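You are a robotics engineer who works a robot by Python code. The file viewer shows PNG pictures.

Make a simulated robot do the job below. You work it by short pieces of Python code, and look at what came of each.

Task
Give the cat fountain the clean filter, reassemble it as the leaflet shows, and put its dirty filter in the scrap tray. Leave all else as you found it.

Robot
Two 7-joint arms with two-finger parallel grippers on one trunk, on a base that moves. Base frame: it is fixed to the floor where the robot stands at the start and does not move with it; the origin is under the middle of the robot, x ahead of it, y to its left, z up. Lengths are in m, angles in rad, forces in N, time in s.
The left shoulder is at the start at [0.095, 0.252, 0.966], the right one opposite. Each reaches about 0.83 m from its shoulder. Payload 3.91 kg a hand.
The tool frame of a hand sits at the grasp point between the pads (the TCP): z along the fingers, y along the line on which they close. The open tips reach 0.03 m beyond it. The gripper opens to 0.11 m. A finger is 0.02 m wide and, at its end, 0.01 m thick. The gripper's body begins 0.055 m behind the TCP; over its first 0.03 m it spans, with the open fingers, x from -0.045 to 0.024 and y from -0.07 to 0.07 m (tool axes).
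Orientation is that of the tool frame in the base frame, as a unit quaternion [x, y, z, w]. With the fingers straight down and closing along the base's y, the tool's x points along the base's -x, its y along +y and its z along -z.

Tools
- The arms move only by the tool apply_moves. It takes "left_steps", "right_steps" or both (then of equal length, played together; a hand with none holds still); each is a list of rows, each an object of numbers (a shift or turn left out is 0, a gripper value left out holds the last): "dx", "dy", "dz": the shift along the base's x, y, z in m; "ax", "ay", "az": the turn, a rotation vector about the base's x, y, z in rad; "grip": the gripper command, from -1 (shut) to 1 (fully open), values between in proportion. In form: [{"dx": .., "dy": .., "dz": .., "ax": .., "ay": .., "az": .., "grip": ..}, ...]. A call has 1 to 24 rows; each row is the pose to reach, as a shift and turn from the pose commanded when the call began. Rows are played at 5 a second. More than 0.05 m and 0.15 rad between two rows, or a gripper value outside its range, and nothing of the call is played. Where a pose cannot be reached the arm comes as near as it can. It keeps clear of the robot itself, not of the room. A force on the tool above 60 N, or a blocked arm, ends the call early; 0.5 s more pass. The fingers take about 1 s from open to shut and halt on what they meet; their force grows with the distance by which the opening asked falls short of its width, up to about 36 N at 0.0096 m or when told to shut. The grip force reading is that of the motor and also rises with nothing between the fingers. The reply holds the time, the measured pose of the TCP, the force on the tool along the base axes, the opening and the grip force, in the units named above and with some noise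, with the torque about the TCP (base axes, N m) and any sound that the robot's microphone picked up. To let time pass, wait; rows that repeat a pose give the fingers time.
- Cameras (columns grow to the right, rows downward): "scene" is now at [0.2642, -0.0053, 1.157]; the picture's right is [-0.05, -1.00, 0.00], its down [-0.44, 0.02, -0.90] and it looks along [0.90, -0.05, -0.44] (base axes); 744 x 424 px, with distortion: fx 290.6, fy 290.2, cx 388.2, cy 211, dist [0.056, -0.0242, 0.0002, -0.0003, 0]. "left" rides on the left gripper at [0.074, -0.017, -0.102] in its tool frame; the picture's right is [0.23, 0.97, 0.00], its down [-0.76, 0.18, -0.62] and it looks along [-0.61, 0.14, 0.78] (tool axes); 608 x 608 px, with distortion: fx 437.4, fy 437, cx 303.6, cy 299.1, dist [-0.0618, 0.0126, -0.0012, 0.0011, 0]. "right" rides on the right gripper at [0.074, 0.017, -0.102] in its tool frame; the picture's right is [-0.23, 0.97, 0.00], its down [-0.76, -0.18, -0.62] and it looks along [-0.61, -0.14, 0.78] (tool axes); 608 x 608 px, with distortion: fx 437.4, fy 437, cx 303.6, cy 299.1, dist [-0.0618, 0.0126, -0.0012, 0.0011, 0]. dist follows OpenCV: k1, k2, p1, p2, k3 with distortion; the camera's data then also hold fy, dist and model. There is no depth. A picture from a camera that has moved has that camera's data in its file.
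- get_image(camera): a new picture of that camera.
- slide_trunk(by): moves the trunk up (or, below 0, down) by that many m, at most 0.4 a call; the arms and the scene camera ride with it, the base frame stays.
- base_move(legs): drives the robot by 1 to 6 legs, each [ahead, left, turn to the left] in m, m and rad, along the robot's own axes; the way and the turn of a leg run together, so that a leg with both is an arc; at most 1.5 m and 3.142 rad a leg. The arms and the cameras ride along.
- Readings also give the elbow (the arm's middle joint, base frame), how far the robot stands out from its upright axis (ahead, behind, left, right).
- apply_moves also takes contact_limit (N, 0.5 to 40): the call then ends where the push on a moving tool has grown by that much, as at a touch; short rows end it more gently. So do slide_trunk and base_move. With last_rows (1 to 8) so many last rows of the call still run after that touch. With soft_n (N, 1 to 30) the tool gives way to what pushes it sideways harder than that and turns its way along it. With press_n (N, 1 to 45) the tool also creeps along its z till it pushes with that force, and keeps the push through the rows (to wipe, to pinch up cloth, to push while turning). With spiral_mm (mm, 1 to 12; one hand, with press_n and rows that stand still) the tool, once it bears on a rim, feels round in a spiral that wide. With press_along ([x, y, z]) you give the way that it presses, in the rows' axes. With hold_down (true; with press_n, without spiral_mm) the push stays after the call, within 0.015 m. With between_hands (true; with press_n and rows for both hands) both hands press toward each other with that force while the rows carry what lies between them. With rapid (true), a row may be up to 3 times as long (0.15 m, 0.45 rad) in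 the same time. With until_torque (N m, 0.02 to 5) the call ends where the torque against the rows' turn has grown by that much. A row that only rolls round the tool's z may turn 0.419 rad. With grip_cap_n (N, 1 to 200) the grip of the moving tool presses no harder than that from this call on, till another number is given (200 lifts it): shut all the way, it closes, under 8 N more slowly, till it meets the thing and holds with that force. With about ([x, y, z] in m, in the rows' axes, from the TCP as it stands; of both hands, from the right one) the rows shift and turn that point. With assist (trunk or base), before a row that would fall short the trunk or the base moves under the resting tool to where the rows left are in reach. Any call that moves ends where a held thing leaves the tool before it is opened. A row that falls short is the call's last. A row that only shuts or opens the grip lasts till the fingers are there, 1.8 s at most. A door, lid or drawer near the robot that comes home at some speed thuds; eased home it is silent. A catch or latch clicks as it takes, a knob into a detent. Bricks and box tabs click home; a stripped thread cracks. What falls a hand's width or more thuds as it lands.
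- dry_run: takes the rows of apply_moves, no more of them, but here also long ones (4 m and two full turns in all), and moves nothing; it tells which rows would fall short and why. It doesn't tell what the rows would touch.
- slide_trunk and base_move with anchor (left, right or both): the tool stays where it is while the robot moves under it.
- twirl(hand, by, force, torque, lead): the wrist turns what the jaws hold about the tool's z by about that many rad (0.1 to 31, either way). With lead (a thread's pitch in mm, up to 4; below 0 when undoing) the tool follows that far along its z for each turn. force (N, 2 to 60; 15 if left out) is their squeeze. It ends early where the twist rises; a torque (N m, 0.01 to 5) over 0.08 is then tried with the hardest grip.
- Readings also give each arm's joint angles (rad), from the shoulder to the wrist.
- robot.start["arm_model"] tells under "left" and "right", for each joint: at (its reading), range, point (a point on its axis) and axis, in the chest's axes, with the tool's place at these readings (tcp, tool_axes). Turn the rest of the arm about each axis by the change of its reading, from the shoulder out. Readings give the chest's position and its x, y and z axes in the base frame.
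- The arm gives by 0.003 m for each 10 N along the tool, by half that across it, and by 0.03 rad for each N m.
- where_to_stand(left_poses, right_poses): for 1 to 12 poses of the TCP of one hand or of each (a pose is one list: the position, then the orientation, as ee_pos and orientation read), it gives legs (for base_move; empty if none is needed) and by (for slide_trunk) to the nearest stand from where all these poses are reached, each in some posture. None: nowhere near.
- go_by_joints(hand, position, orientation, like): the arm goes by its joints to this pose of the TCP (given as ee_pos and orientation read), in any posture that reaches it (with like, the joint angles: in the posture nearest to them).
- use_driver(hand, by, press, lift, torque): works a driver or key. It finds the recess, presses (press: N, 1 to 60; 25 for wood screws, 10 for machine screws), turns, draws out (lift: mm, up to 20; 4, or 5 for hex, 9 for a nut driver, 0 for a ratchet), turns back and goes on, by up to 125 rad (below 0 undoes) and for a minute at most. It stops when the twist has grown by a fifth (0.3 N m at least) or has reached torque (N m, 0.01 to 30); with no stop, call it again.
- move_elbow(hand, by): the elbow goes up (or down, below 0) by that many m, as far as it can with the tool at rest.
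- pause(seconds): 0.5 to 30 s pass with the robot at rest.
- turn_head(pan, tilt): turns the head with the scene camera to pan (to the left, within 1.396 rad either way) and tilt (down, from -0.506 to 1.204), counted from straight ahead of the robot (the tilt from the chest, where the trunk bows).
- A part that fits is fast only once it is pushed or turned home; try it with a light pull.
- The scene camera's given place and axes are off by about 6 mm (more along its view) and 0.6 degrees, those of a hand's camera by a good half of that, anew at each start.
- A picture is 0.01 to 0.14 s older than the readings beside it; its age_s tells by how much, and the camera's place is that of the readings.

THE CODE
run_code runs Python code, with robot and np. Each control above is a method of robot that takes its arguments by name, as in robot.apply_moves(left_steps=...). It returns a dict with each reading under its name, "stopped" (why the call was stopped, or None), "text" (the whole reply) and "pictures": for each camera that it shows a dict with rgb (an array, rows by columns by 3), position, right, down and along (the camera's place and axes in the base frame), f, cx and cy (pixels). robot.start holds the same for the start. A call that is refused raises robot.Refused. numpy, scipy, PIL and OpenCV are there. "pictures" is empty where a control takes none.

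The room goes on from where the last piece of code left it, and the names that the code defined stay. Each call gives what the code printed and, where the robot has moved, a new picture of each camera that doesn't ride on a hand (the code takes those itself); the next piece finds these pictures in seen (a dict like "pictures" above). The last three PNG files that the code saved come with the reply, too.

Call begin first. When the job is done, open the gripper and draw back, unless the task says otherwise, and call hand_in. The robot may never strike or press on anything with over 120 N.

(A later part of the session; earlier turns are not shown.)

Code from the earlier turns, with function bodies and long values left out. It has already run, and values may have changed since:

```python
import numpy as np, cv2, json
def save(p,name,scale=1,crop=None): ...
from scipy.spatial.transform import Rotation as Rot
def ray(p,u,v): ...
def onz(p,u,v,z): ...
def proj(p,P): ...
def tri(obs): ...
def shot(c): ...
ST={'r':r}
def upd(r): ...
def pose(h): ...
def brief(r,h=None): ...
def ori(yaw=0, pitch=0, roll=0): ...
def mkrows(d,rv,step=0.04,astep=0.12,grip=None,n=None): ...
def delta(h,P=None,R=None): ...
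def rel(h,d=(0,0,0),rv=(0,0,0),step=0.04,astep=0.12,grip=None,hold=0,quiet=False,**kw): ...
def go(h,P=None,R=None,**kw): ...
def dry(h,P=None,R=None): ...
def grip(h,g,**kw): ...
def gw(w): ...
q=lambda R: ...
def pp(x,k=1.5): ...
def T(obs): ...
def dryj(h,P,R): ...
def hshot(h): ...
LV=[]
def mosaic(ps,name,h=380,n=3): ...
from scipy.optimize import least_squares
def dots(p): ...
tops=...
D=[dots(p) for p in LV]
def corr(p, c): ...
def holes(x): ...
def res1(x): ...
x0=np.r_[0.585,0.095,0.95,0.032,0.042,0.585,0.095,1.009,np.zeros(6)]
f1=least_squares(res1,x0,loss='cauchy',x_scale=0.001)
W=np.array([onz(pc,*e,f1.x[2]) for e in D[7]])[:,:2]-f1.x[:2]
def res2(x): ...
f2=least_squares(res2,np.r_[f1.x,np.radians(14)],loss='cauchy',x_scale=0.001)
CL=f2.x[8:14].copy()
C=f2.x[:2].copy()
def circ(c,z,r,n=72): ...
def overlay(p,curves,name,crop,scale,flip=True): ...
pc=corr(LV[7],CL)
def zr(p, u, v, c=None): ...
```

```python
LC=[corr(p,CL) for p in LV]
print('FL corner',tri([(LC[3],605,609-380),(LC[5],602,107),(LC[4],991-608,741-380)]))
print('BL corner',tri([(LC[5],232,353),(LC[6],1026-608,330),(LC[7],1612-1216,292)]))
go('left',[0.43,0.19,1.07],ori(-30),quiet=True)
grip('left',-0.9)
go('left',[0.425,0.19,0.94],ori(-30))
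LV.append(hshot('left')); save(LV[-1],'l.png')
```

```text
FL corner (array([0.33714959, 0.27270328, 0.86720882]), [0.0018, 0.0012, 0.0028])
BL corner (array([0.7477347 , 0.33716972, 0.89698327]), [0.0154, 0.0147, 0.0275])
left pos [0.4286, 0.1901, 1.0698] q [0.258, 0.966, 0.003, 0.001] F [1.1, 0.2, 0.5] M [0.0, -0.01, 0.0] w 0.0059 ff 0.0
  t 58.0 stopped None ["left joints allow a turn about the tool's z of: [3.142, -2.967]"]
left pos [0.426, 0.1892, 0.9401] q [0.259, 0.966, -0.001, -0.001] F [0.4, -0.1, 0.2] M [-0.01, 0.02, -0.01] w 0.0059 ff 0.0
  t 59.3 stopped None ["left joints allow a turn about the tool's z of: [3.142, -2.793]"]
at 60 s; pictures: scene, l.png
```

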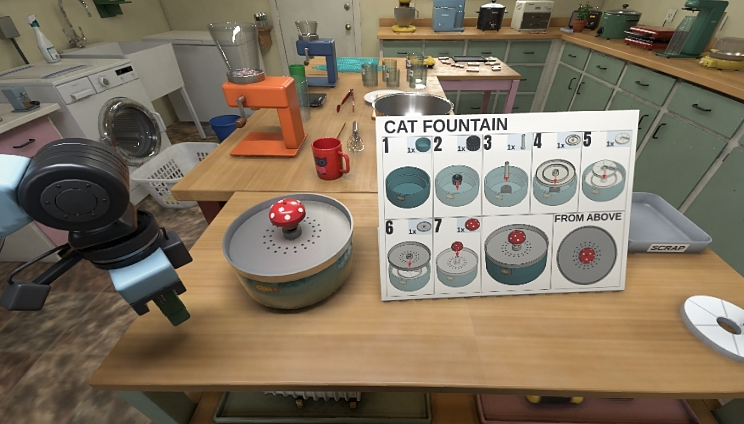

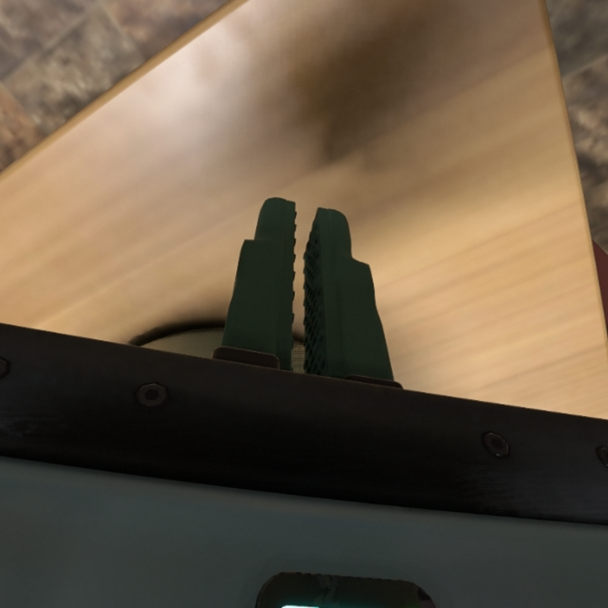

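```python
go('left',[0.425,0.19,0.915],ori(-30))
r=rel('left',[0,0,-0.03],step=0.002,contact_limit=3)
r=upd(robot.pause(seconds=0.5));brief(r,'left')
```

```text
left pos [0.4256, 0.1906, 0.9153] q [0.259, 0.966, 0.0, 0.0] F [0.2, 0.1, -0.3] M [-0.02, 0.02, -0.01] w 0.0059 ff 0.0
  t 60.4 stopped None ["left joints allow a turn about the tool's z of: [3.142, -2.793]"]
left pos [0.4252, 0.1902, 0.89] q [0.259, 0.966, 0.0, 0.0] F [1.0, -1.0, -0.3] M [0.01, 0.0, -0.02] w 0.0059 ff 0.2
  t 63.8 stopped stopped in row 15 (left hand): the force on the tool changed by as much as was asked; the commanded pose now lies on the row's line, as far along as the tool got ["left joints allow a turn about the tool's z of: [3.142, -2.793]", "stopped in row 15 (left hand): the force on the tool changed by as much as was asked; the commanded pose now lies on the row's line, as far along as the tool got"]
left pos [0.4252, 0.1902, 0.89] q [0.259, 0.966, 0.0, 0.0] F [0.5, -0.6, -0.1] M [-0.03, -0.01, 0.0] w 0.0059 ff 0.1
  t 64.3 stopped None []
at 64 s; pictures: scene
```

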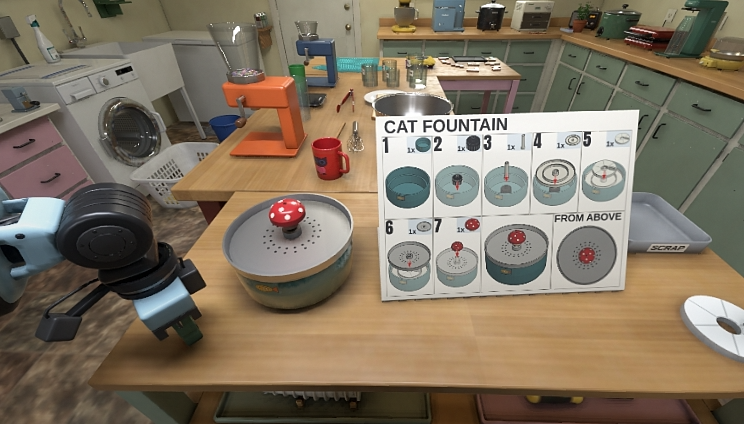

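```python
for i in range(2):
    r=rel('left',[0,0,-0.0007],hold=3)
    if r['left_force'][2]>3: break
rel('left',[0,0,0.03])
go('left',[0.43,0.19,1.08],ori(-20),grip=gw(0.085))
```

```text
left pos [0.4252, 0.1902, 0.89] q [0.259, 0.966, 0.0, 0.0] F [-0.2, -0.7, 2.7] M [0.04, -0.01, 0.03] w 0.0059 ff 0.0
  t 65.2 stopped None ["left joints allow a turn about the tool's z of: [3.142, -2.793]"]
left pos [0.4251, 0.1901, 0.89] q [0.259, 0.966, 0.0, 0.0] F [-1.3, 3.3, 4.6] M [0.05, 0.0, -0.01] w 0.0059 ff 0.2
  t 66.1 stopped None ["left joints allow a turn about the tool's z of: [3.142, -2.793]"]
left pos [0.4249, 0.1901, 0.9174] q [0.259, 0.966, -0.001, 0.0] F [0.0, 0.8, -0.5] M [-0.02, 0.0, -0.01] w 0.0059 ff 0.1
  t 66.9 stopped None ["left joints allow a turn about the tool's z of: [3.142, -2.793]"]
left pos [0.4317, 0.1894, 1.0814] q [0.173, 0.985, -0.002, 0.001] F [0.2, 0.5, 0.1] M [0.01, 0.01, -0.03] w 0.0851 ff 0.0
  t 68.4 stopped None ["left joints allow a turn about the tool's z of: [3.316, -2.793]"]
at 68 s; pictures: scene
```

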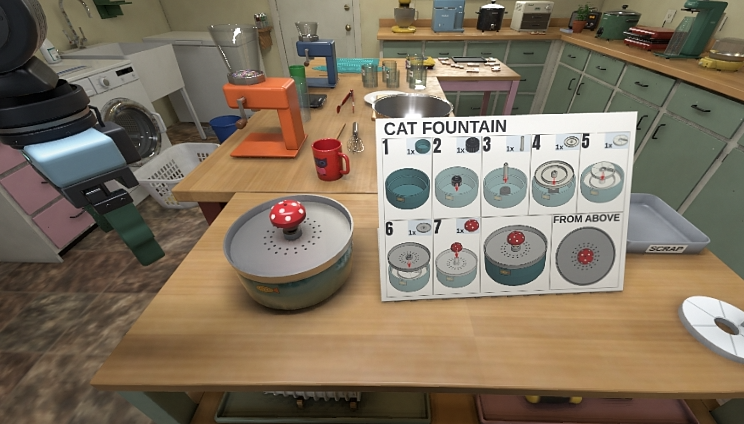

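```python
def fine(h,P,R,tol=0.0004,n=3,**kw):
    for i in range(n):
        r=upd(robot.pause(seconds=0.5))
        d,rv=delta(h,P,R)
        if np.linalg.norm(d)<tol and np.linalg.norm(rv)<0.003: break
        rel(h,d,rv,hold=1,quiet=True,**kw)
    brief(ST['r'],h)
RM=ori(-20)
go('left',[C[0],C[1],1.07],RM,quiet=True)
fine('left',[C[0],C[1],1.06],RM)
go('left',[C[0],C[1],1.001],RM,step=0.01,contact_limit=4)
fine('left',[C[0],C[1],1.001],RM)
m0=hshot('left');save(m0['rgb'][:400][::-1,::-1].copy(),'l.png',2)
r=upd(robot.turn_head(pan=0.35,tilt=0.55)); s=shot('scene'); save(s,'a.png',4,(260,130,500,340))
```

```text
left pos [0.5855, 0.0971, 1.0585] q [0.174, 0.985, 0.0, -0.001] F [0.8, 0.2, -0.4] M [0.02, -0.02, -0.02] w 0.0851 ff 0.0
  t 73.0 stopped None ["left joints allow a turn about the tool's z of: [3.142, -2.793]"]
left pos [0.5828, 0.096, 0.9999] q [0.175, 0.985, 0.003, 0.003] F [-0.8, -0.3, -0.1] M [0.03, 0.01, -0.01] w 0.0851 ff 0.0
  t 75.9 stopped None ["left joints allow a turn about the tool's z of: [3.316, -2.793]"]
left pos [0.5831, 0.0973, 1.0019] q [0.174, 0.985, 0.0, 0.001] F [-0.5, 1.0, 0.9] M [-0.03, 0.02, -0.03] w 0.0851 ff 0.0
  t 79.1 stopped None ["left joints allow a turn about the tool's z of: [3.316, -2.793]"]
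at 81 s; pictures: scene, l.png, a.png
```

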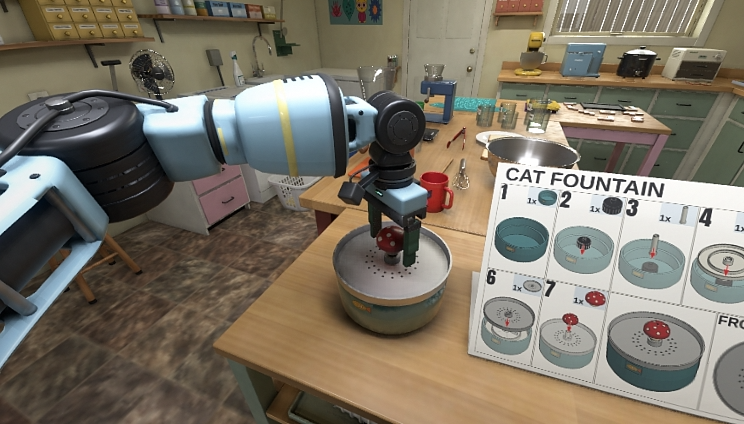

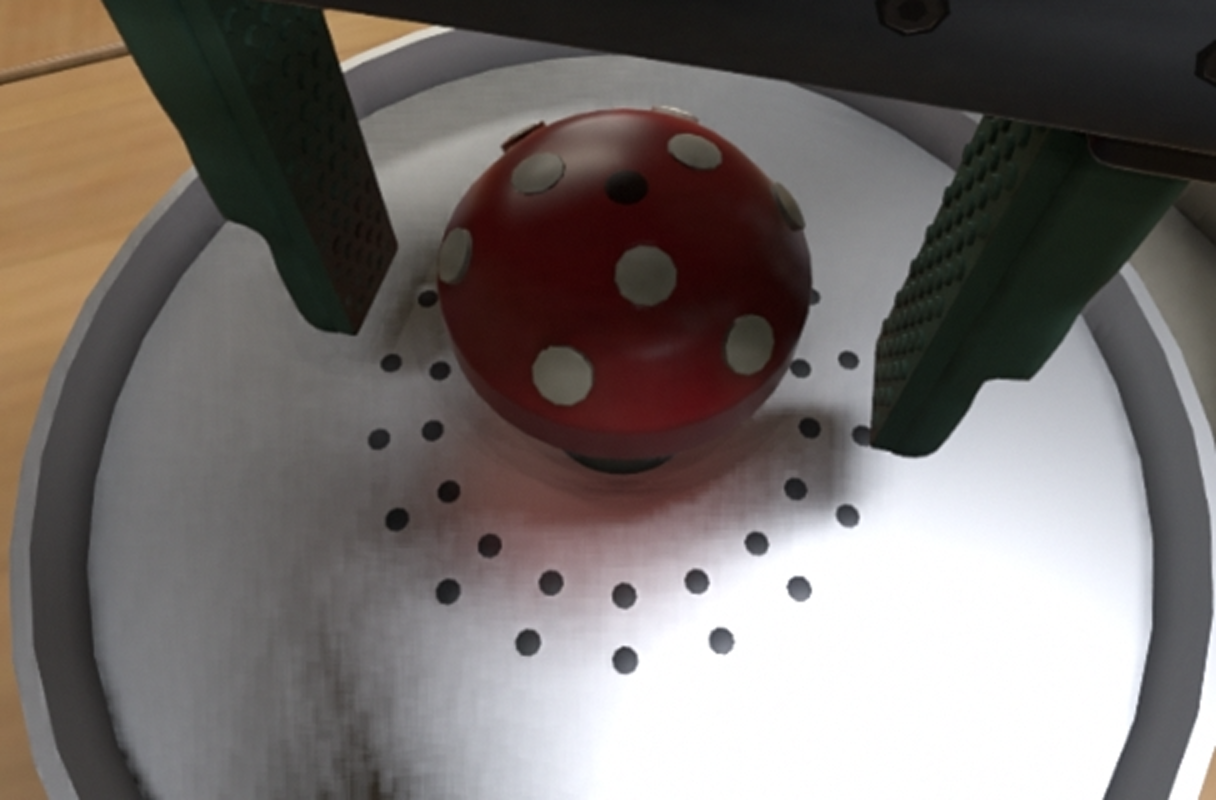

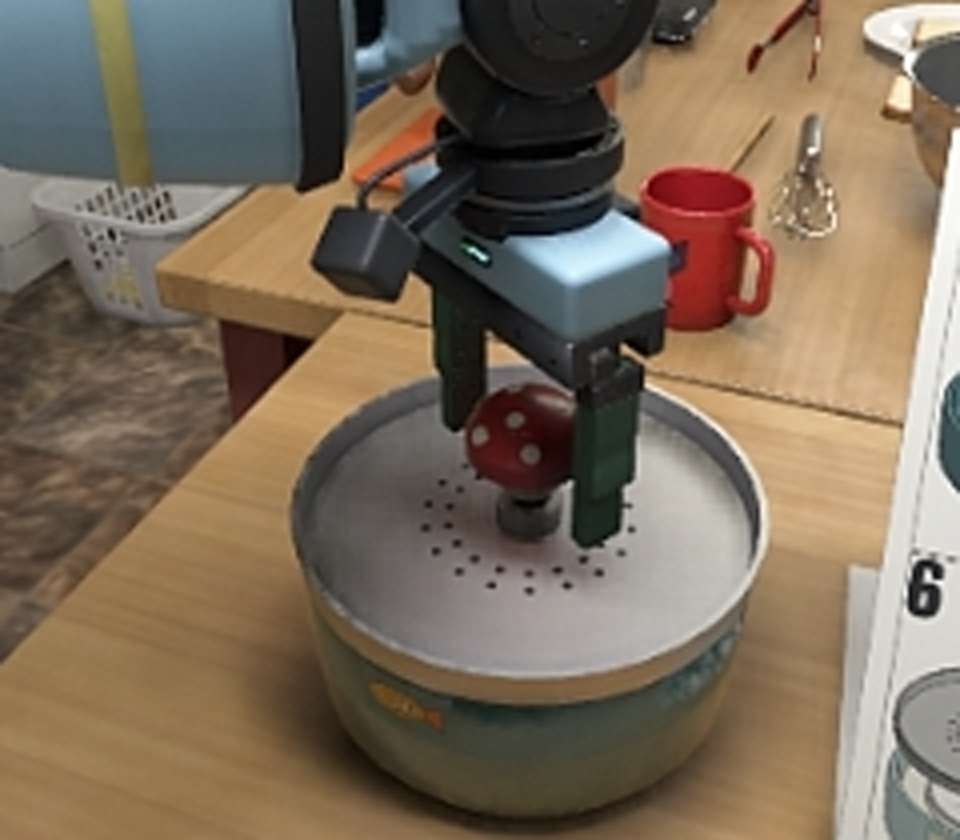

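```python
def lidfit(p,c=None,zfree=True,x0=None):
    pc=corr(p,CL if c is None else c)
    im=p['rgb'].astype(np.float32); g=im.mean(2)
    bg=cv2.medianBlur(g.astype(np.uint8),31).astype(np.float32)
    m=((g<bg*0.7)&(bg>70)).astype(np.uint8); m[380:]=0
    n,lab,st,ce=cv2.connectedComponentsWithStats(m)
    d=np.array([ce[i] for i in range(1,n) if 14<st[i,4]<200 and max(st[i,2:4])<18 and st[i,4]>0.65*st[i,2]*st[i,3]])
    def res(x):
        uv=proj(pc,holes(np.r_[x[:3],0.0363,0.0464,x[3]]))
        j=np.argmin(np.linalg.norm(d[:,None]-uv[None],axis=2),1); return (uv[j]-d).ravel()
    f=least_squares(res,np.r_[C,0.949,0.2443] if x0 is None else x0,loss='cauchy',x_scale=0.001)
    return np.round(f.x,4),len(d),round(float(np.median(abs(f.fun))),2)
print(lidfit(m0), m0['tcp'], tri([(corr(m0,CL),608-pp(626,2)-1,400-pp(187,2)-1),(LC[7],*tops[7]),(LC[9],*tops[9])]))
def fine(h,P,R,tol=0.0005,n=5,gain=0.5,**kw):
    for i in range(n):
        d,rv=delta(h,P,R)
        if np.linalg.norm(d)<tol and np.linalg.norm(rv)<0.004: break
        rel(h,d*gain,rv*gain,hold=2,quiet=True,**kw)
        print('   ',ST['r'][h+'_ee_pos'])
    brief(ST['r'],h)
fine('left',[C[0],C[1],1.000],RM)
```

```text
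(array([0.5854, 0.0947, 0.9498, 0.2444]), 23, 0.09) [0.5831 0.0973 1.0018] (array([0.58397132, 0.09561307, 1.01466838]), [0.0013, 0.0009, 0.0006])
    [0.5841, 0.0977, 1.0001]
    [0.5841, 0.0977, 1.0001]
    [0.5856, 0.0956, 0.9999]
    [0.582, 0.0959, 0.9997]
    [0.5866, 0.097, 0.9998]
left pos [0.5866, 0.097, 0.9998] q [0.174, 0.985, -0.005, -0.001] F [-0.1, -0.6, -0.4] M [0.0, 0.0, 0.01] w 0.0851 ff 0.0
  t 84.3 stopped None ["left joints allow a turn about the tool's z of: [3.142, -2.793]"]
at 84 s; pictures: scene
```

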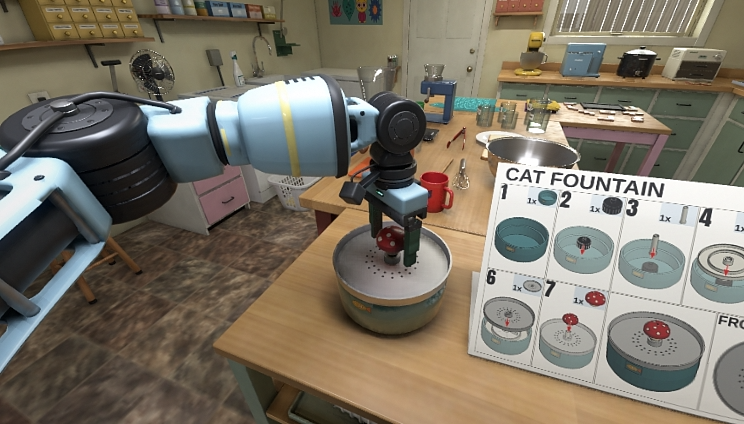

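```python
def tool2w(p,X): return p['tcp']+p['R'].apply(np.array(X,float))
def w2tool(p,X): return p['R'].inv().apply(np.array(X,float)-p['tcp'])
m1=hshot('left'); lf=lidfit(m1); print(lf,m1['tcp'],w2tool(m1,[lf[0][0],lf[0][1],0.992]))
def fing(p,w): return [np.array([tool2w(p,[x,s*w/2,z]) for z in np.linspace(-0.02,0.03,15)]) for x in (-0.01,0.01) for s in (-1,1)]
pc=corr(m1,CL)
overlay(pc,fing(m1,0.0851)+[circ(lf[0],0.988,0.0285),circ(lf[0],0.997,0.0285)],'l.png',(100,130,520,380),3.5)
pc=corr(LV[-1],CL)
overlay(pc,fing(LV[-1],0.0059),'l2.png',(220,170,400,380),4);
```

```text
(array([0.5836, 0.0965, 0.951 , 0.2433]), 22, 0.1) [0.5866 0.0971 0.9996] [ 0.00261112 -0.00151396  0.00761643]
at 85 s; pictures: scene, l.png, l2.png
```

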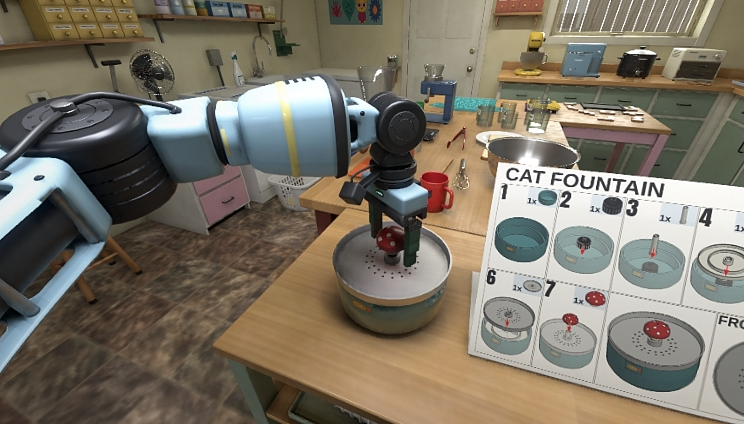

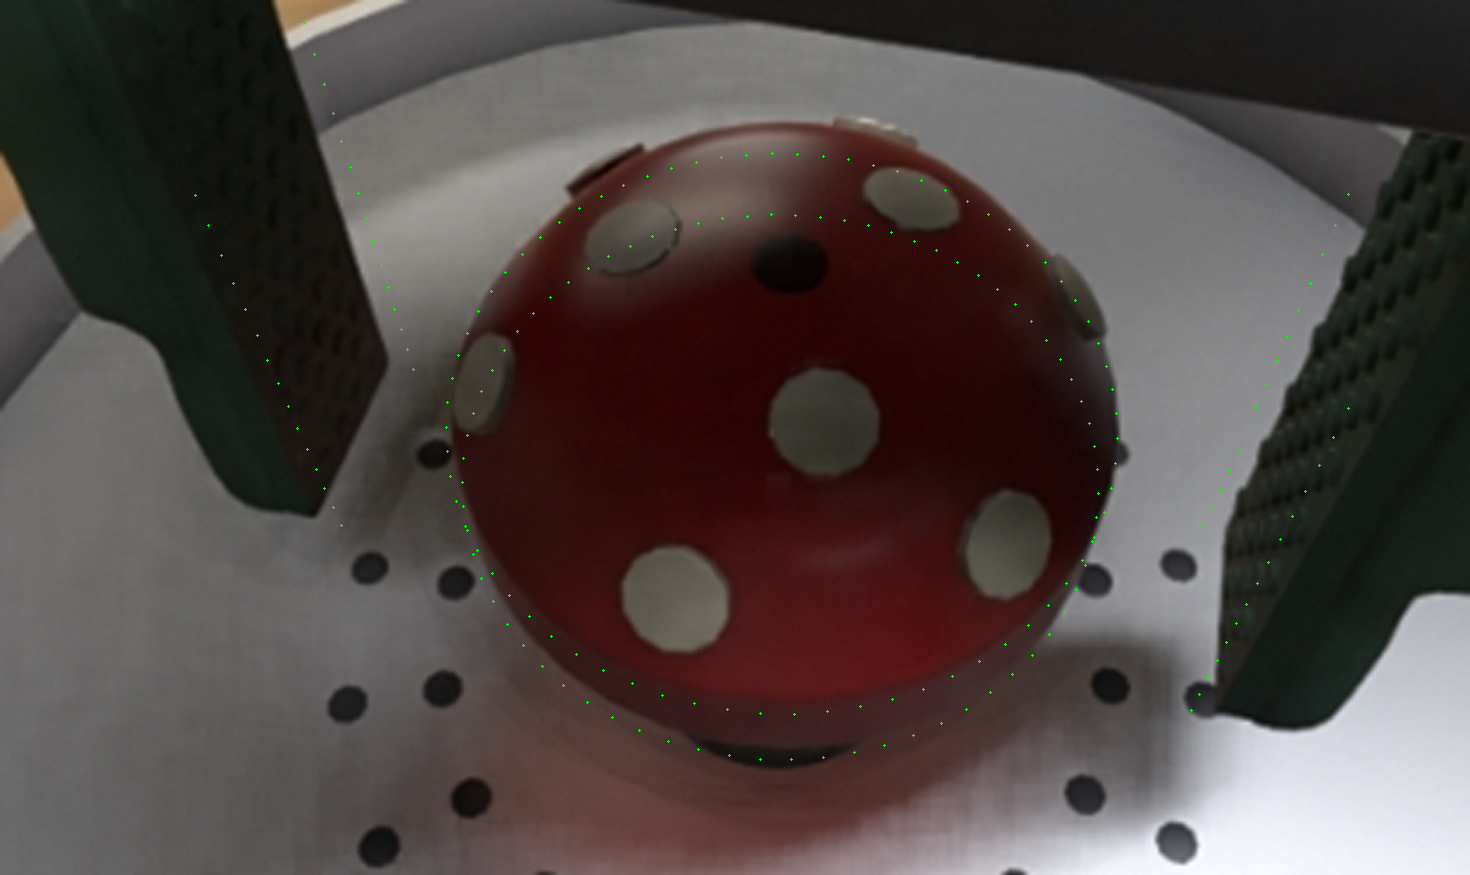

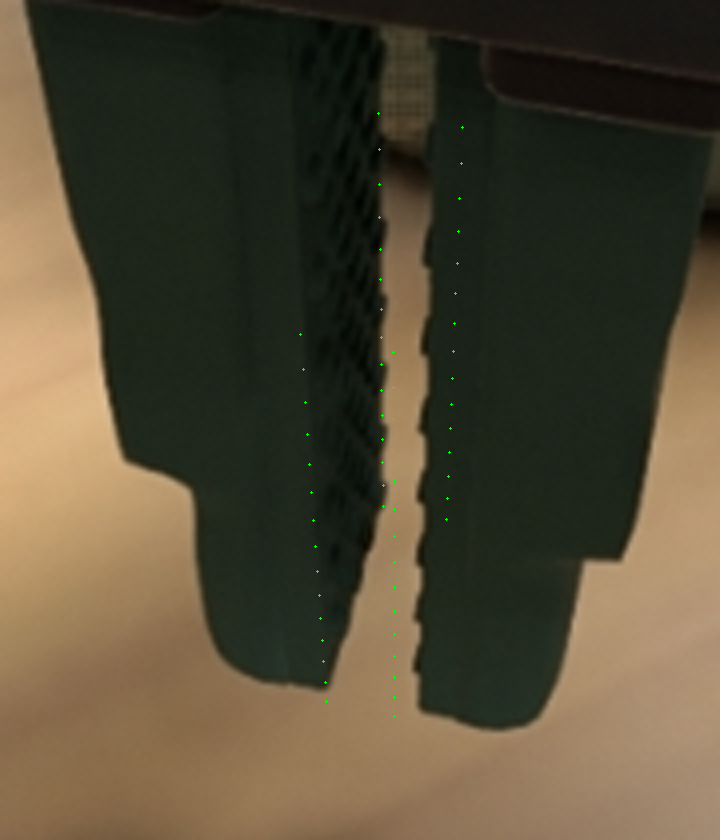

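```python
for i in range(6):
    m1=hshot('left'); lf=lidfit(m1); off=w2tool(m1,[lf[0][0],lf[0][1],0.992]); print(np.round(off,4),m1['tcp'])
    if abs(off[0])<0.0012 and abs(off[1])<0.0007: break
    d=m1['R'].apply([off[0],off[1],0])*0.4
    rel('left',d,hold=1,quiet=True)
brief(ST['r'],'left')
```

```text
[ 0.0026 -0.0016  0.0077] [0.5866 0.0972 0.9997]
[-0.0005  0.0013  0.0075] [0.5837 0.0957 0.9995]
[-0.0005  0.0014  0.0075] [0.5837 0.0956 0.9995]
[-0.0005 -0.0013  0.0081] [0.5844 0.0971 1.0001]
[-0.0005 -0.0012  0.0082] [0.5844 0.097  1.0002]
[ 0.0009 -0.      0.0074] [0.5852 0.0959 0.9994]
left pos [0.5852, 0.0959, 0.9994] q [0.174, 0.985, -0.005, -0.001] F [0.3, -0.4, -0.4] M [0.01, 0.0, 0.03] w 0.0851 ff 0.1
  t 90.3 stopped None []
at 90 s; pictures: scene
```

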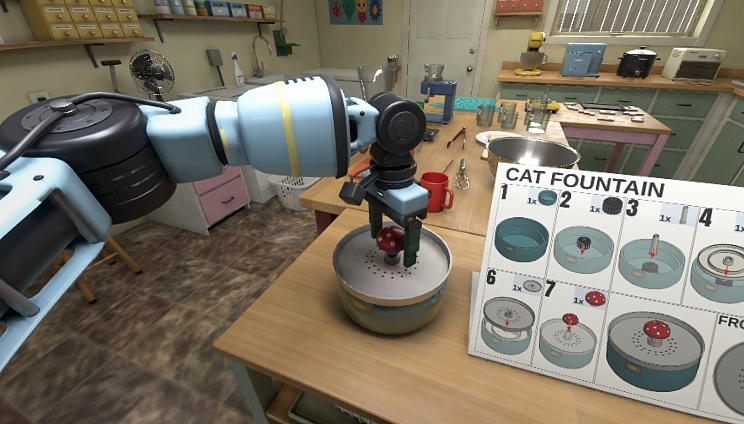

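```python
grip('left',gw(0.066))
grip('left',-1,grip_cap_n=15)
m2=hshot('left'); brief(ST['r'],'left'); PM=m2['tcp'].copy(); RMg=m2['R']
r=rel('left',[0,0,0.006],step=0.001,hold=2,contact_limit=8)
m3=hshot('left'); print(lidfit(m2),lidfit(m3))
save(np.hstack([m2['rgb'][50:400,100:520][::-1,::-1],m3['rgb'][50:400,100:520][::-1,::-1]]),'l.png',2)
s=shot('scene'); save(s,'a.png',5,(310,180,470,340))
```

```text
left pos [0.5852, 0.0959, 0.9994] q [0.174, 0.985, -0.005, -0.001] F [-0.6, 0.3, -0.7] M [-0.01, -0.03, -0.03] w 0.0663 ff 0.1
  t 90.9 stopped None ["left joints allow a turn about the tool's z of: [3.316, -2.793]"]
left pos [0.585, 0.0955, 0.9995] q [0.175, 0.985, -0.004, 0.0] F [-0.3, -0.9, -0.5] M [0.0, -0.02, -0.01] w 0.0551 ff 12.4
  t 91.9 stopped None ["left joints allow a turn about the tool's z of: [3.316, -2.793]"]
left pos [0.585, 0.0955, 0.9995] q [0.175, 0.985, -0.004, 0.0] F [-0.1, -1.1, -0.5] M [0.03, 0.01, 0.01] w 0.055 ff 11.9
  t 92.4 stopped None []
left pos [0.5841, 0.0959, 1.0046] q [0.174, 0.985, -0.005, -0.001] F [-0.1, -0.6, -0.9] M [0.03, -0.01, 0.04] w 0.055 ff 12.5
  t 94.2 stopped None ["left joints allow a turn about the tool's z of: [3.316, -2.793]", 'heard: pop']
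(array([0.5844, 0.0961, 0.9495, 0.2444]), 17, 0.08) (array([0.585 , 0.0966, 0.9499, 0.2446]), 19, 0.07)
at 95 s; pictures: scene, l.png, a.png
```

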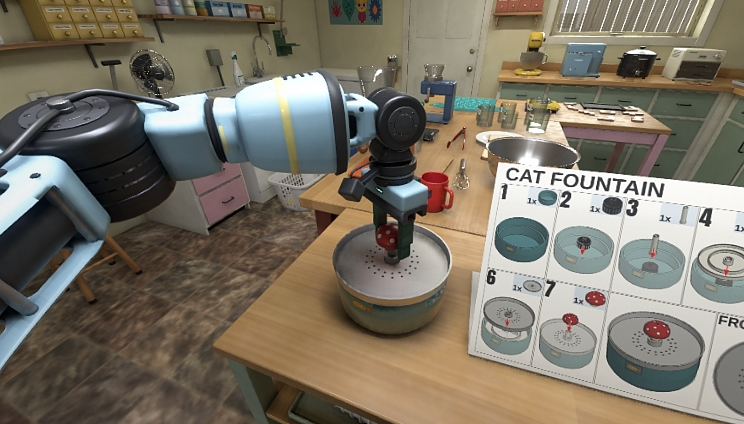

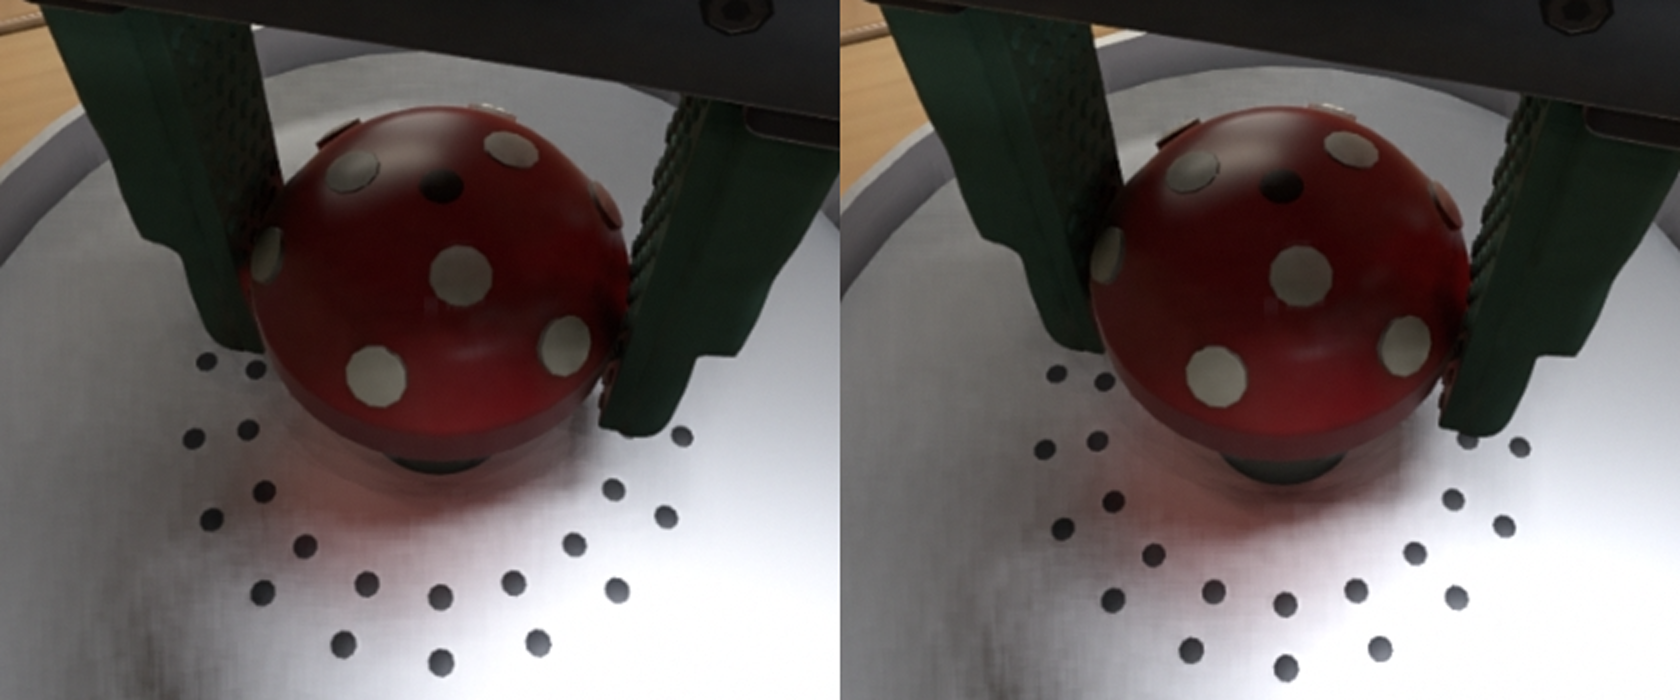

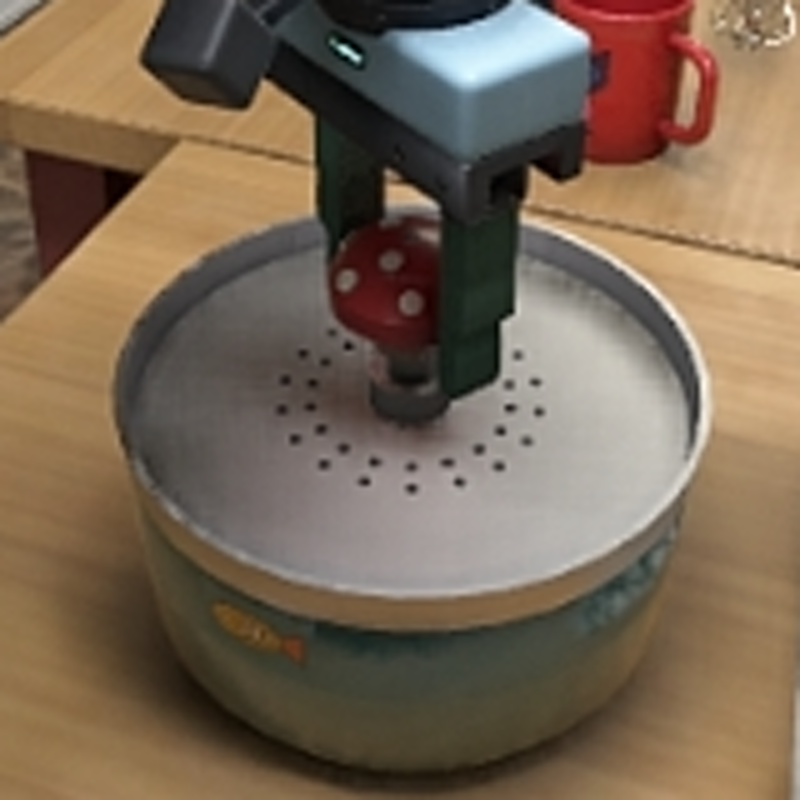

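```python
r=rel('left',[0,0,0.03],step=0.003,hold=2,contact_limit=6)
m4=hshot('left'); save(m4['rgb'][:400,100:520][::-1,::-1].copy(),'l.png',2)
s=shot('scene'); save(s,'a.png',5,(310,170,470,340))
```

```text
left pos [0.5842, 0.0975, 1.0378] q [0.175, 0.985, -0.005, 0.0] F [-0.3, 0.0, -0.6] M [-0.01, -0.01, 0.03] w 0.055 ff 12.3
  t 97.3 stopped None ["left joints allow a turn about the tool's z of: [3.142, -2.793]"]
at 98 s; pictures: scene, l.png, a.png
```

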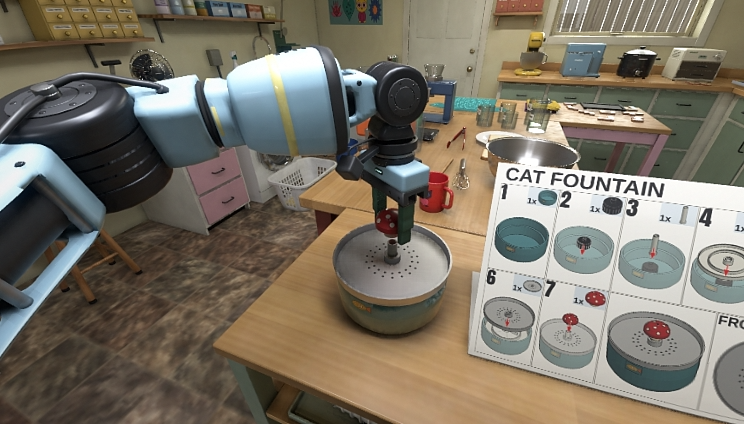

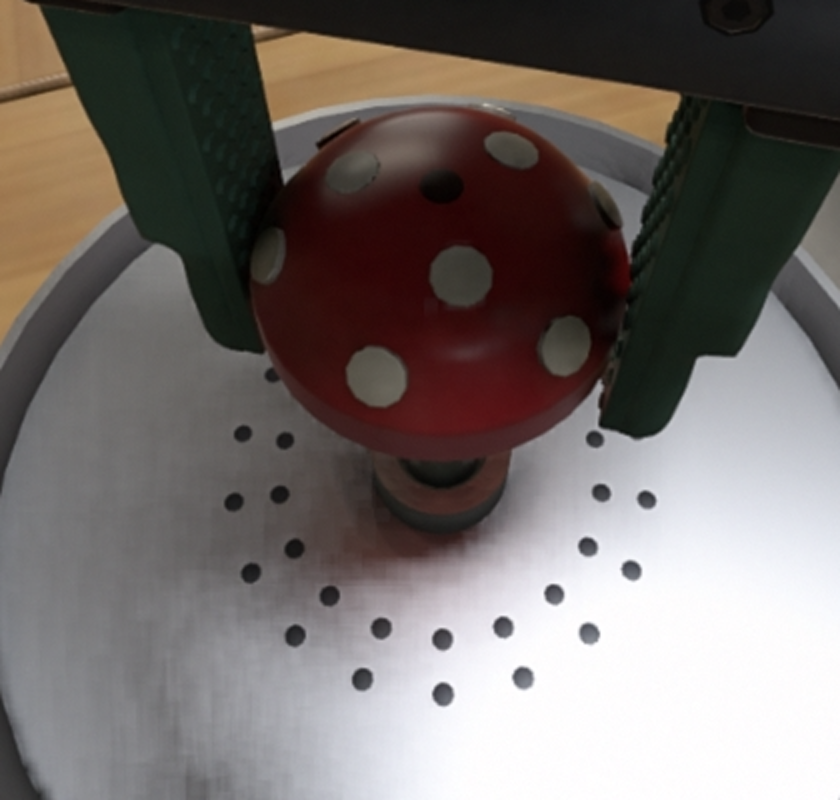

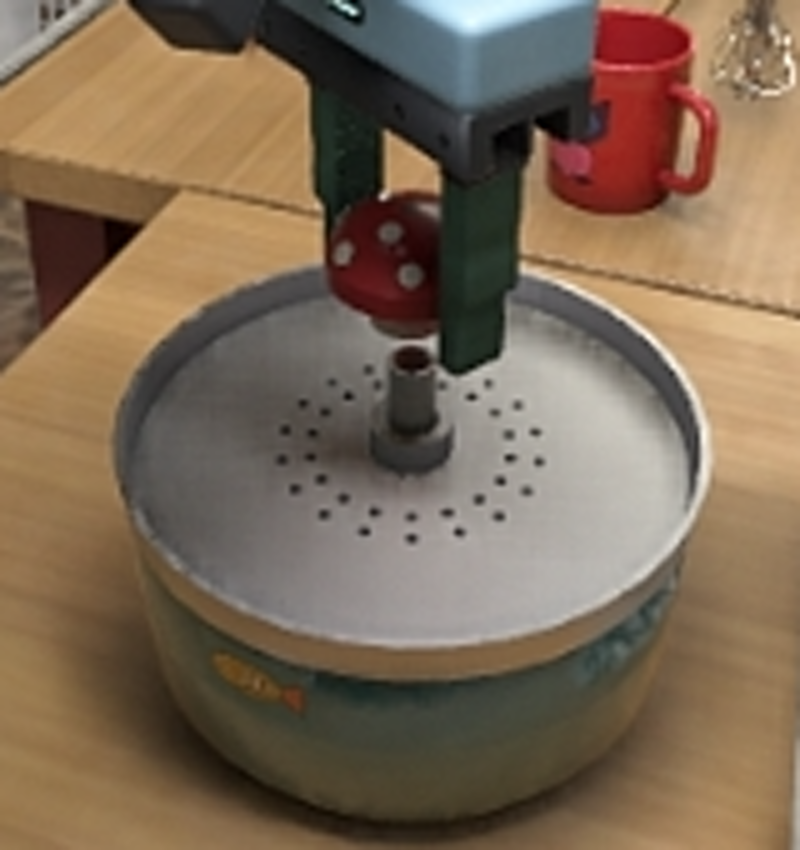

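```python
rel('left',[0,0,0.02],quiet=True)
go('left',[0.425,0.19,1.055],RMg,step=0.03,quiet=True)
go('left',[0.425,0.19,0.912],RMg,step=0.025)
r=rel('left',[0,0,-0.023],step=0.0015,contact_limit=2.5)
m5=hshot('left'); brief(ST['r'],'left'); save(m5['rgb'][:400,100:520][::-1,::-1].copy(),'l.png',2)
s=shot('scene'); save(s,'a.png',4,(200,240,420,420))
```

```text
left pos [0.4248, 0.1889, 0.9145] q [0.175, 0.985, 0.0, -0.002] F [0.6, -0.5, -0.2] M [-0.02, 0.02, -0.03] w 0.055 ff 13.0
  t 102.0 stopped None ["left joints allow a turn about the tool's z of: [3.316, -2.618]"]
left pos [0.4243, 0.189, 0.8916] q [0.174, 0.985, -0.001, 0.0] F [0.4, 0.3, -0.7] M [0.01, 0.02, 0.0] w 0.055 ff 12.8
  t 106.0 stopped stopped in row 16 (left hand): the force on the tool changed by as much as was asked; the commanded pose now lies on the row's line, as far along as the tool got ["left joints allow a turn about the tool's z of: [3.316, -2.618]", "stopped in row 16 (left hand): the force on the tool changed by as much as was asked; the commanded pose now lies on the row's line, as far along as the tool got"]
left pos [0.4243, 0.189, 0.8916] q [0.174, 0.985, -0.001, 0.0] F [1.1, 0.6, -0.5] M [0.01, -0.01, 0.02] w 0.055 ff 11.8
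  t 106.5 stopped None []
at 106 s; pictures: scene, l.png, a.png
```

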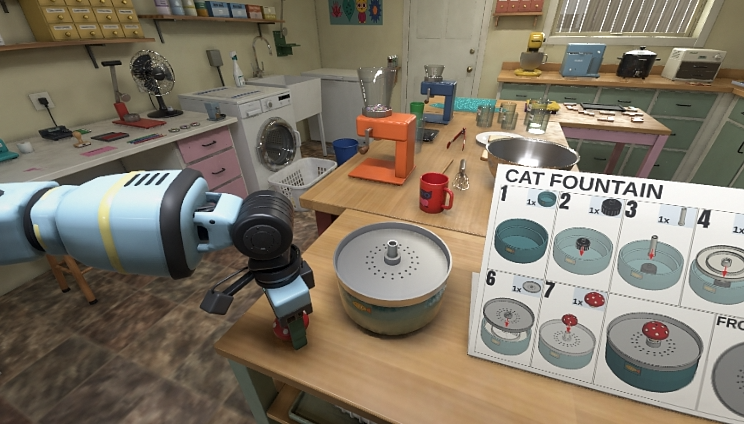

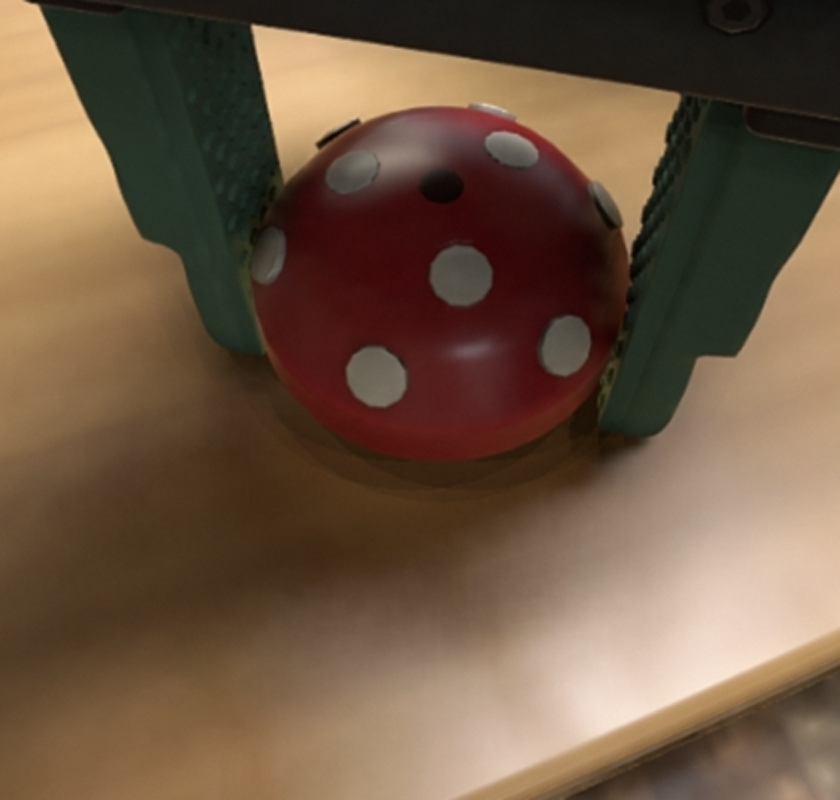

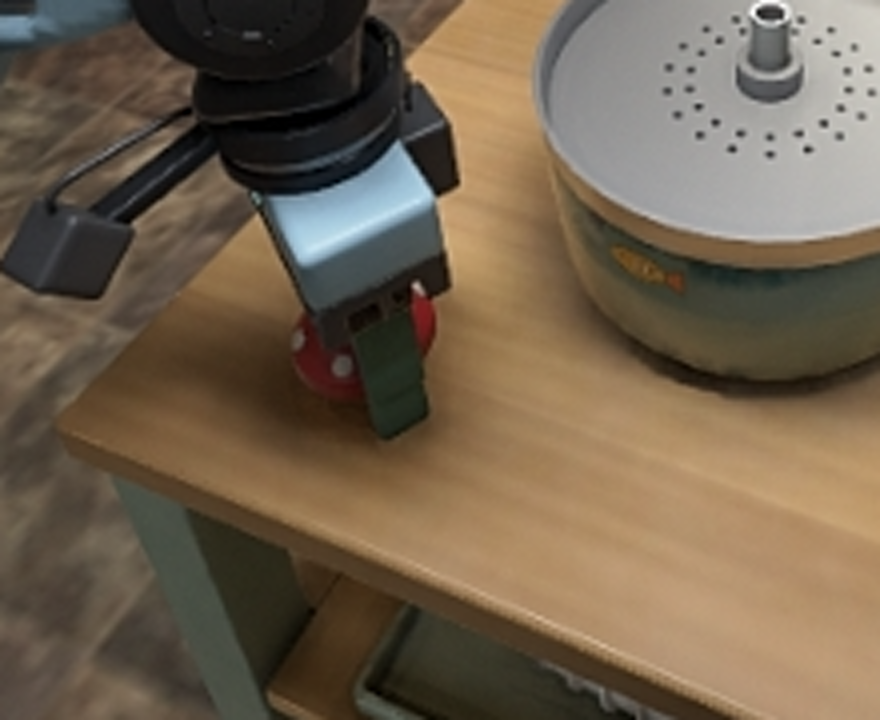

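```python
PMT=m5['tcp'].copy()
r=upd(robot.apply_moves(left_steps=[{'grip':gw(w)} for w in (0.054,0.057,0.06,0.064,0.07,0.08,0.085)])); brief(r,'left')
m6=hshot('left')
rel('left',[0,0,0.06],step=0.015)
m7=hshot('left')
save(np.hstack([m6['rgb'][:400,100:520][::-1,::-1],m7['rgb'][:400,100:520][::-1,::-1]]),'l.png',2)
go('left',[0.44,0.18,1.05],RM,quiet=True)
go('left',[0.49,0.08,1.04],ori(14,30),quiet=True)
t0=hshot('left'); print(lidfit(t0))
overlay(corr(t0,CL),[circ(C,0.962,0.015),circ(C,0.99,0.009)],'l2.png',(190,150,340,320),6);
```

```text
left pos [0.4243, 0.189, 0.8916] q [0.174, 0.985, -0.001, 0.0] F [0.8, -0.8, 0.5] M [-0.01, 0.0, 0.01] w 0.0852 ff 0.0
  t 108.6 stopped None ["left joints allow a turn about the tool's z of: [3.316, -2.618]"]
left pos [0.4219, 0.19, 0.9527] q [0.174, 0.985, -0.001, 0.0] F [0.1, 0.1, 1.0] M [0.01, -0.01, -0.02] w 0.0852 ff 0.1
  t 110.3 stopped None ["left joints allow a turn about the tool's z of: [3.316, -2.618]"]
(array([0.5849, 0.096 , 0.9495, 0.2443]), 31, 0.11)
at 114 s; pictures: scene, l.png, l2.png
```

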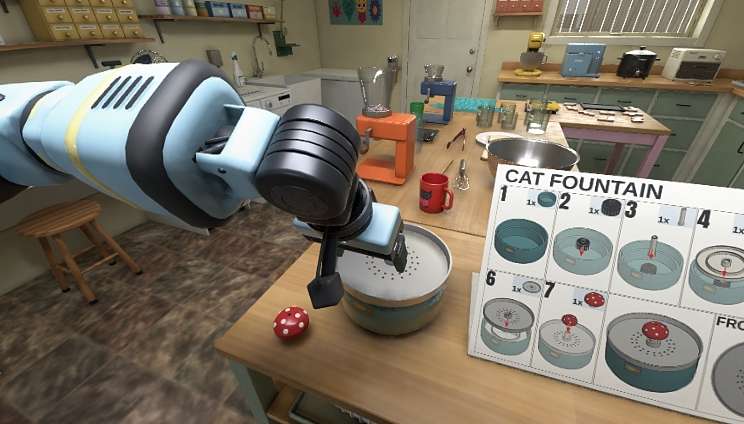

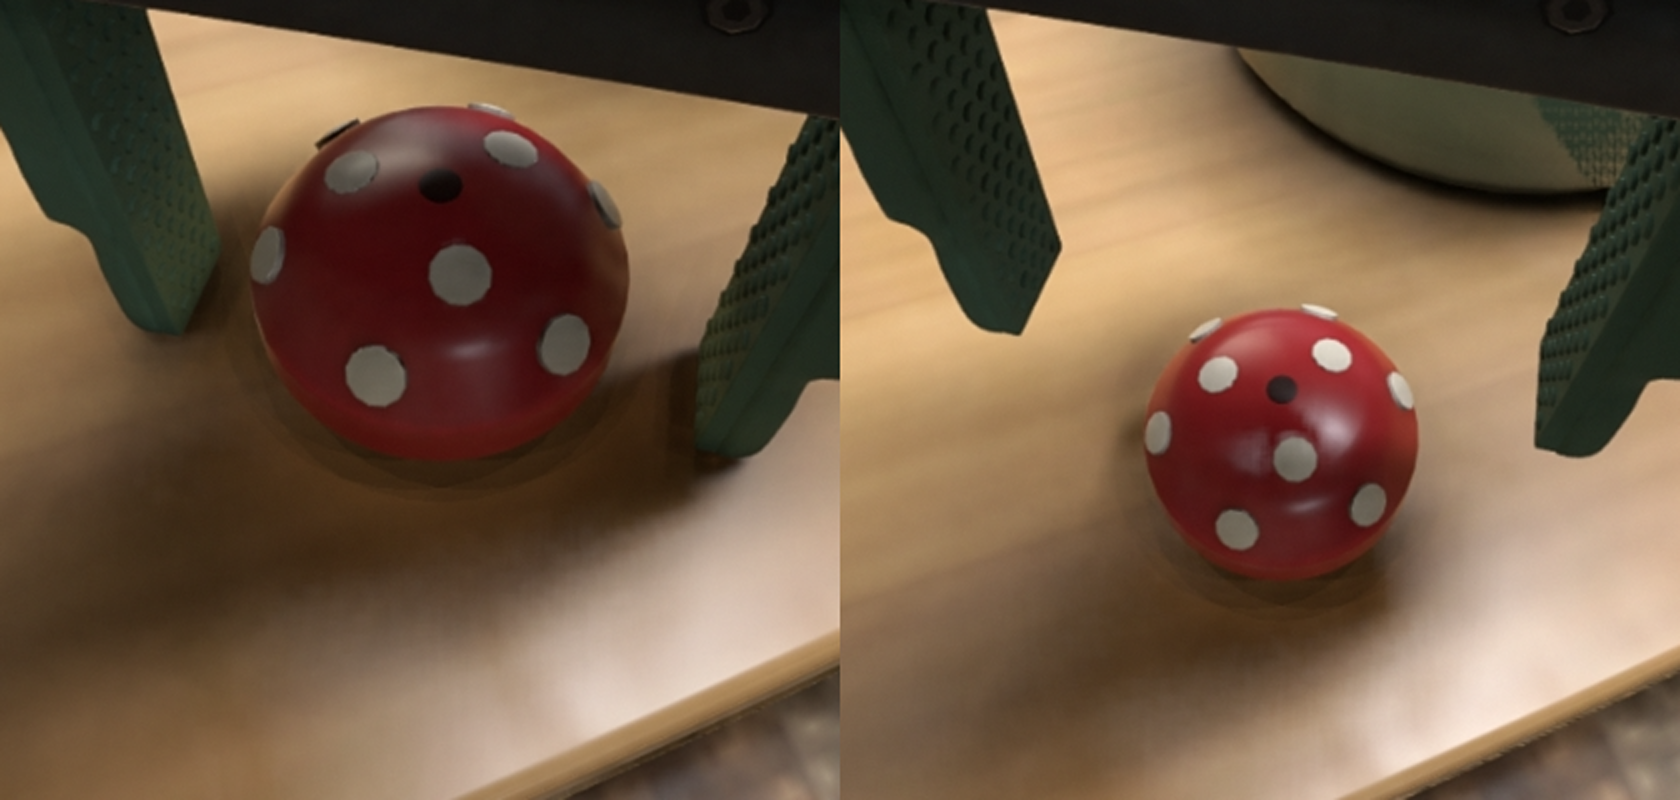

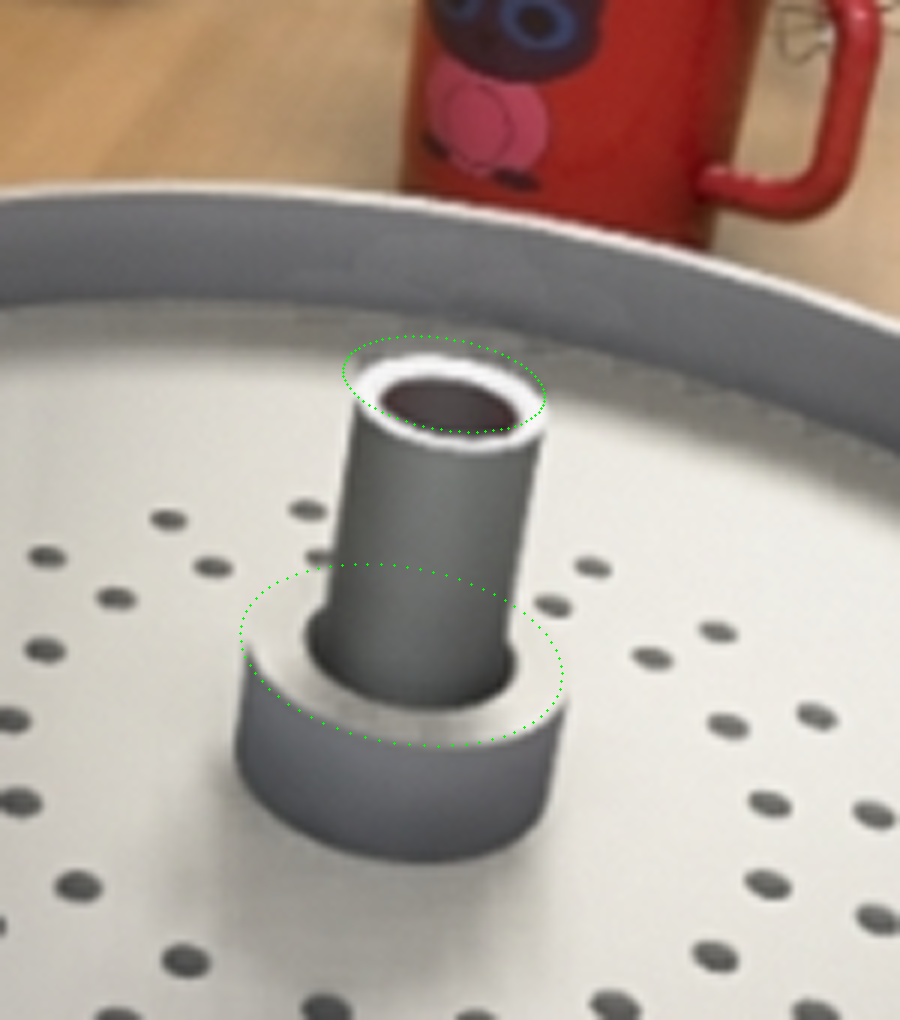

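```python
RL=ori(14)
go('left',[0.55,0.095,1.07],ori(14,10),quiet=True,grip=gw(0.048))
go('left',[C[0],C[1],1.04],RL,quiet=True,hold=1)
go('left',[C[0],C[1],0.988],RL,step=0.01,hold=1)
def centre_on_lid(z,tolx=0.0009,toly=0.0006,n=8):
    for i in range(n):
        m=hshot('left'); lf=lidfit(m); off=w2tool(m,[lf[0][0],lf[0][1],z]); print(np.round(off,4),m['tcp'],lf)
        if abs(off[0])<tolx and abs(off[1])<toly: break
        rel('left',m['R'].apply([off[0],off[1],0])*0.4,hold=1,quiet=True)
    return m
m=centre_on_lid(0.955)
r=rel('left',[0,0,-0.014],step=0.001,contact_limit=2.5)
```

```text
left pos [0.5838, 0.0969, 0.9873] q [-0.122, 0.993, 0.0, 0.002] F [-0.4, -0.2, 0.2] M [0.01, -0.05, -0.02] w 0.0479 ff 0.0
  t 118.0 stopped None ["left joints allow a turn about the tool's z of: [3.84, -2.094]"]
[-0.0006 -0.0009  0.0321] [0.5839 0.0966 0.9871] (array([0.5848, 0.0959, 0.9499, 0.2444]), 19, 0.09)
[-0.0006 -0.0007  0.0322] [0.5839 0.0965 0.9872] (array([0.5848, 0.096 , 0.9499, 0.2447]), 20, 0.1)
[-0.0006 -0.0008  0.0322] [0.5839 0.0966 0.9872] (array([0.5848, 0.096 , 0.95  , 0.2447]), 20, 0.11)
[-0.0006 -0.0008  0.0322] [0.5839 0.0966 0.9872] (array([0.5848, 0.096 , 0.95  , 0.2445]), 20, 0.1)
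[0.001  0.0002 0.0319] [0.5857 0.0963 0.9869] (array([0.5848, 0.0963, 0.95  , 0.2429]), 21, 0.12)
[0.001  0.0001 0.032 ] [0.5857 0.0964 0.987 ] (array([0.5848, 0.0963, 0.95  , 0.243 ]), 21, 0.12)
[ 0.0027 -0.0015  0.0328] [0.586  0.096  0.9878] (array([0.5839, 0.0939, 0.9506, 0.2429]), 21, 0.09)
[ 0.0019 -0.0013  0.0326] [0.5854 0.0956 0.9876] (array([0.584 , 0.0939, 0.9507, 0.2431]), 20, 0.09)
left pos [0.5843, 0.0946, 0.9763] q [-0.122, 0.993, 0.0, 0.002] F [0.6, -0.1, 0.7] M [0.02, 0.01, 0.01] w 0.0479 ff 0.0
  t 129.3 stopped stopped in row 13 (left hand): the force on the tool changed by as much as was asked; the commanded pose now lies on the row's line, as far along as the tool got ["left joints allow a turn about the tool's z of: [3.84, -2.094]", "stopped in row 13 (left hand): the force on the tool changed by as much as was asked; the commanded pose now lies on the row's line, as far along as the tool got"]
at 129 s; pictures: scene
```

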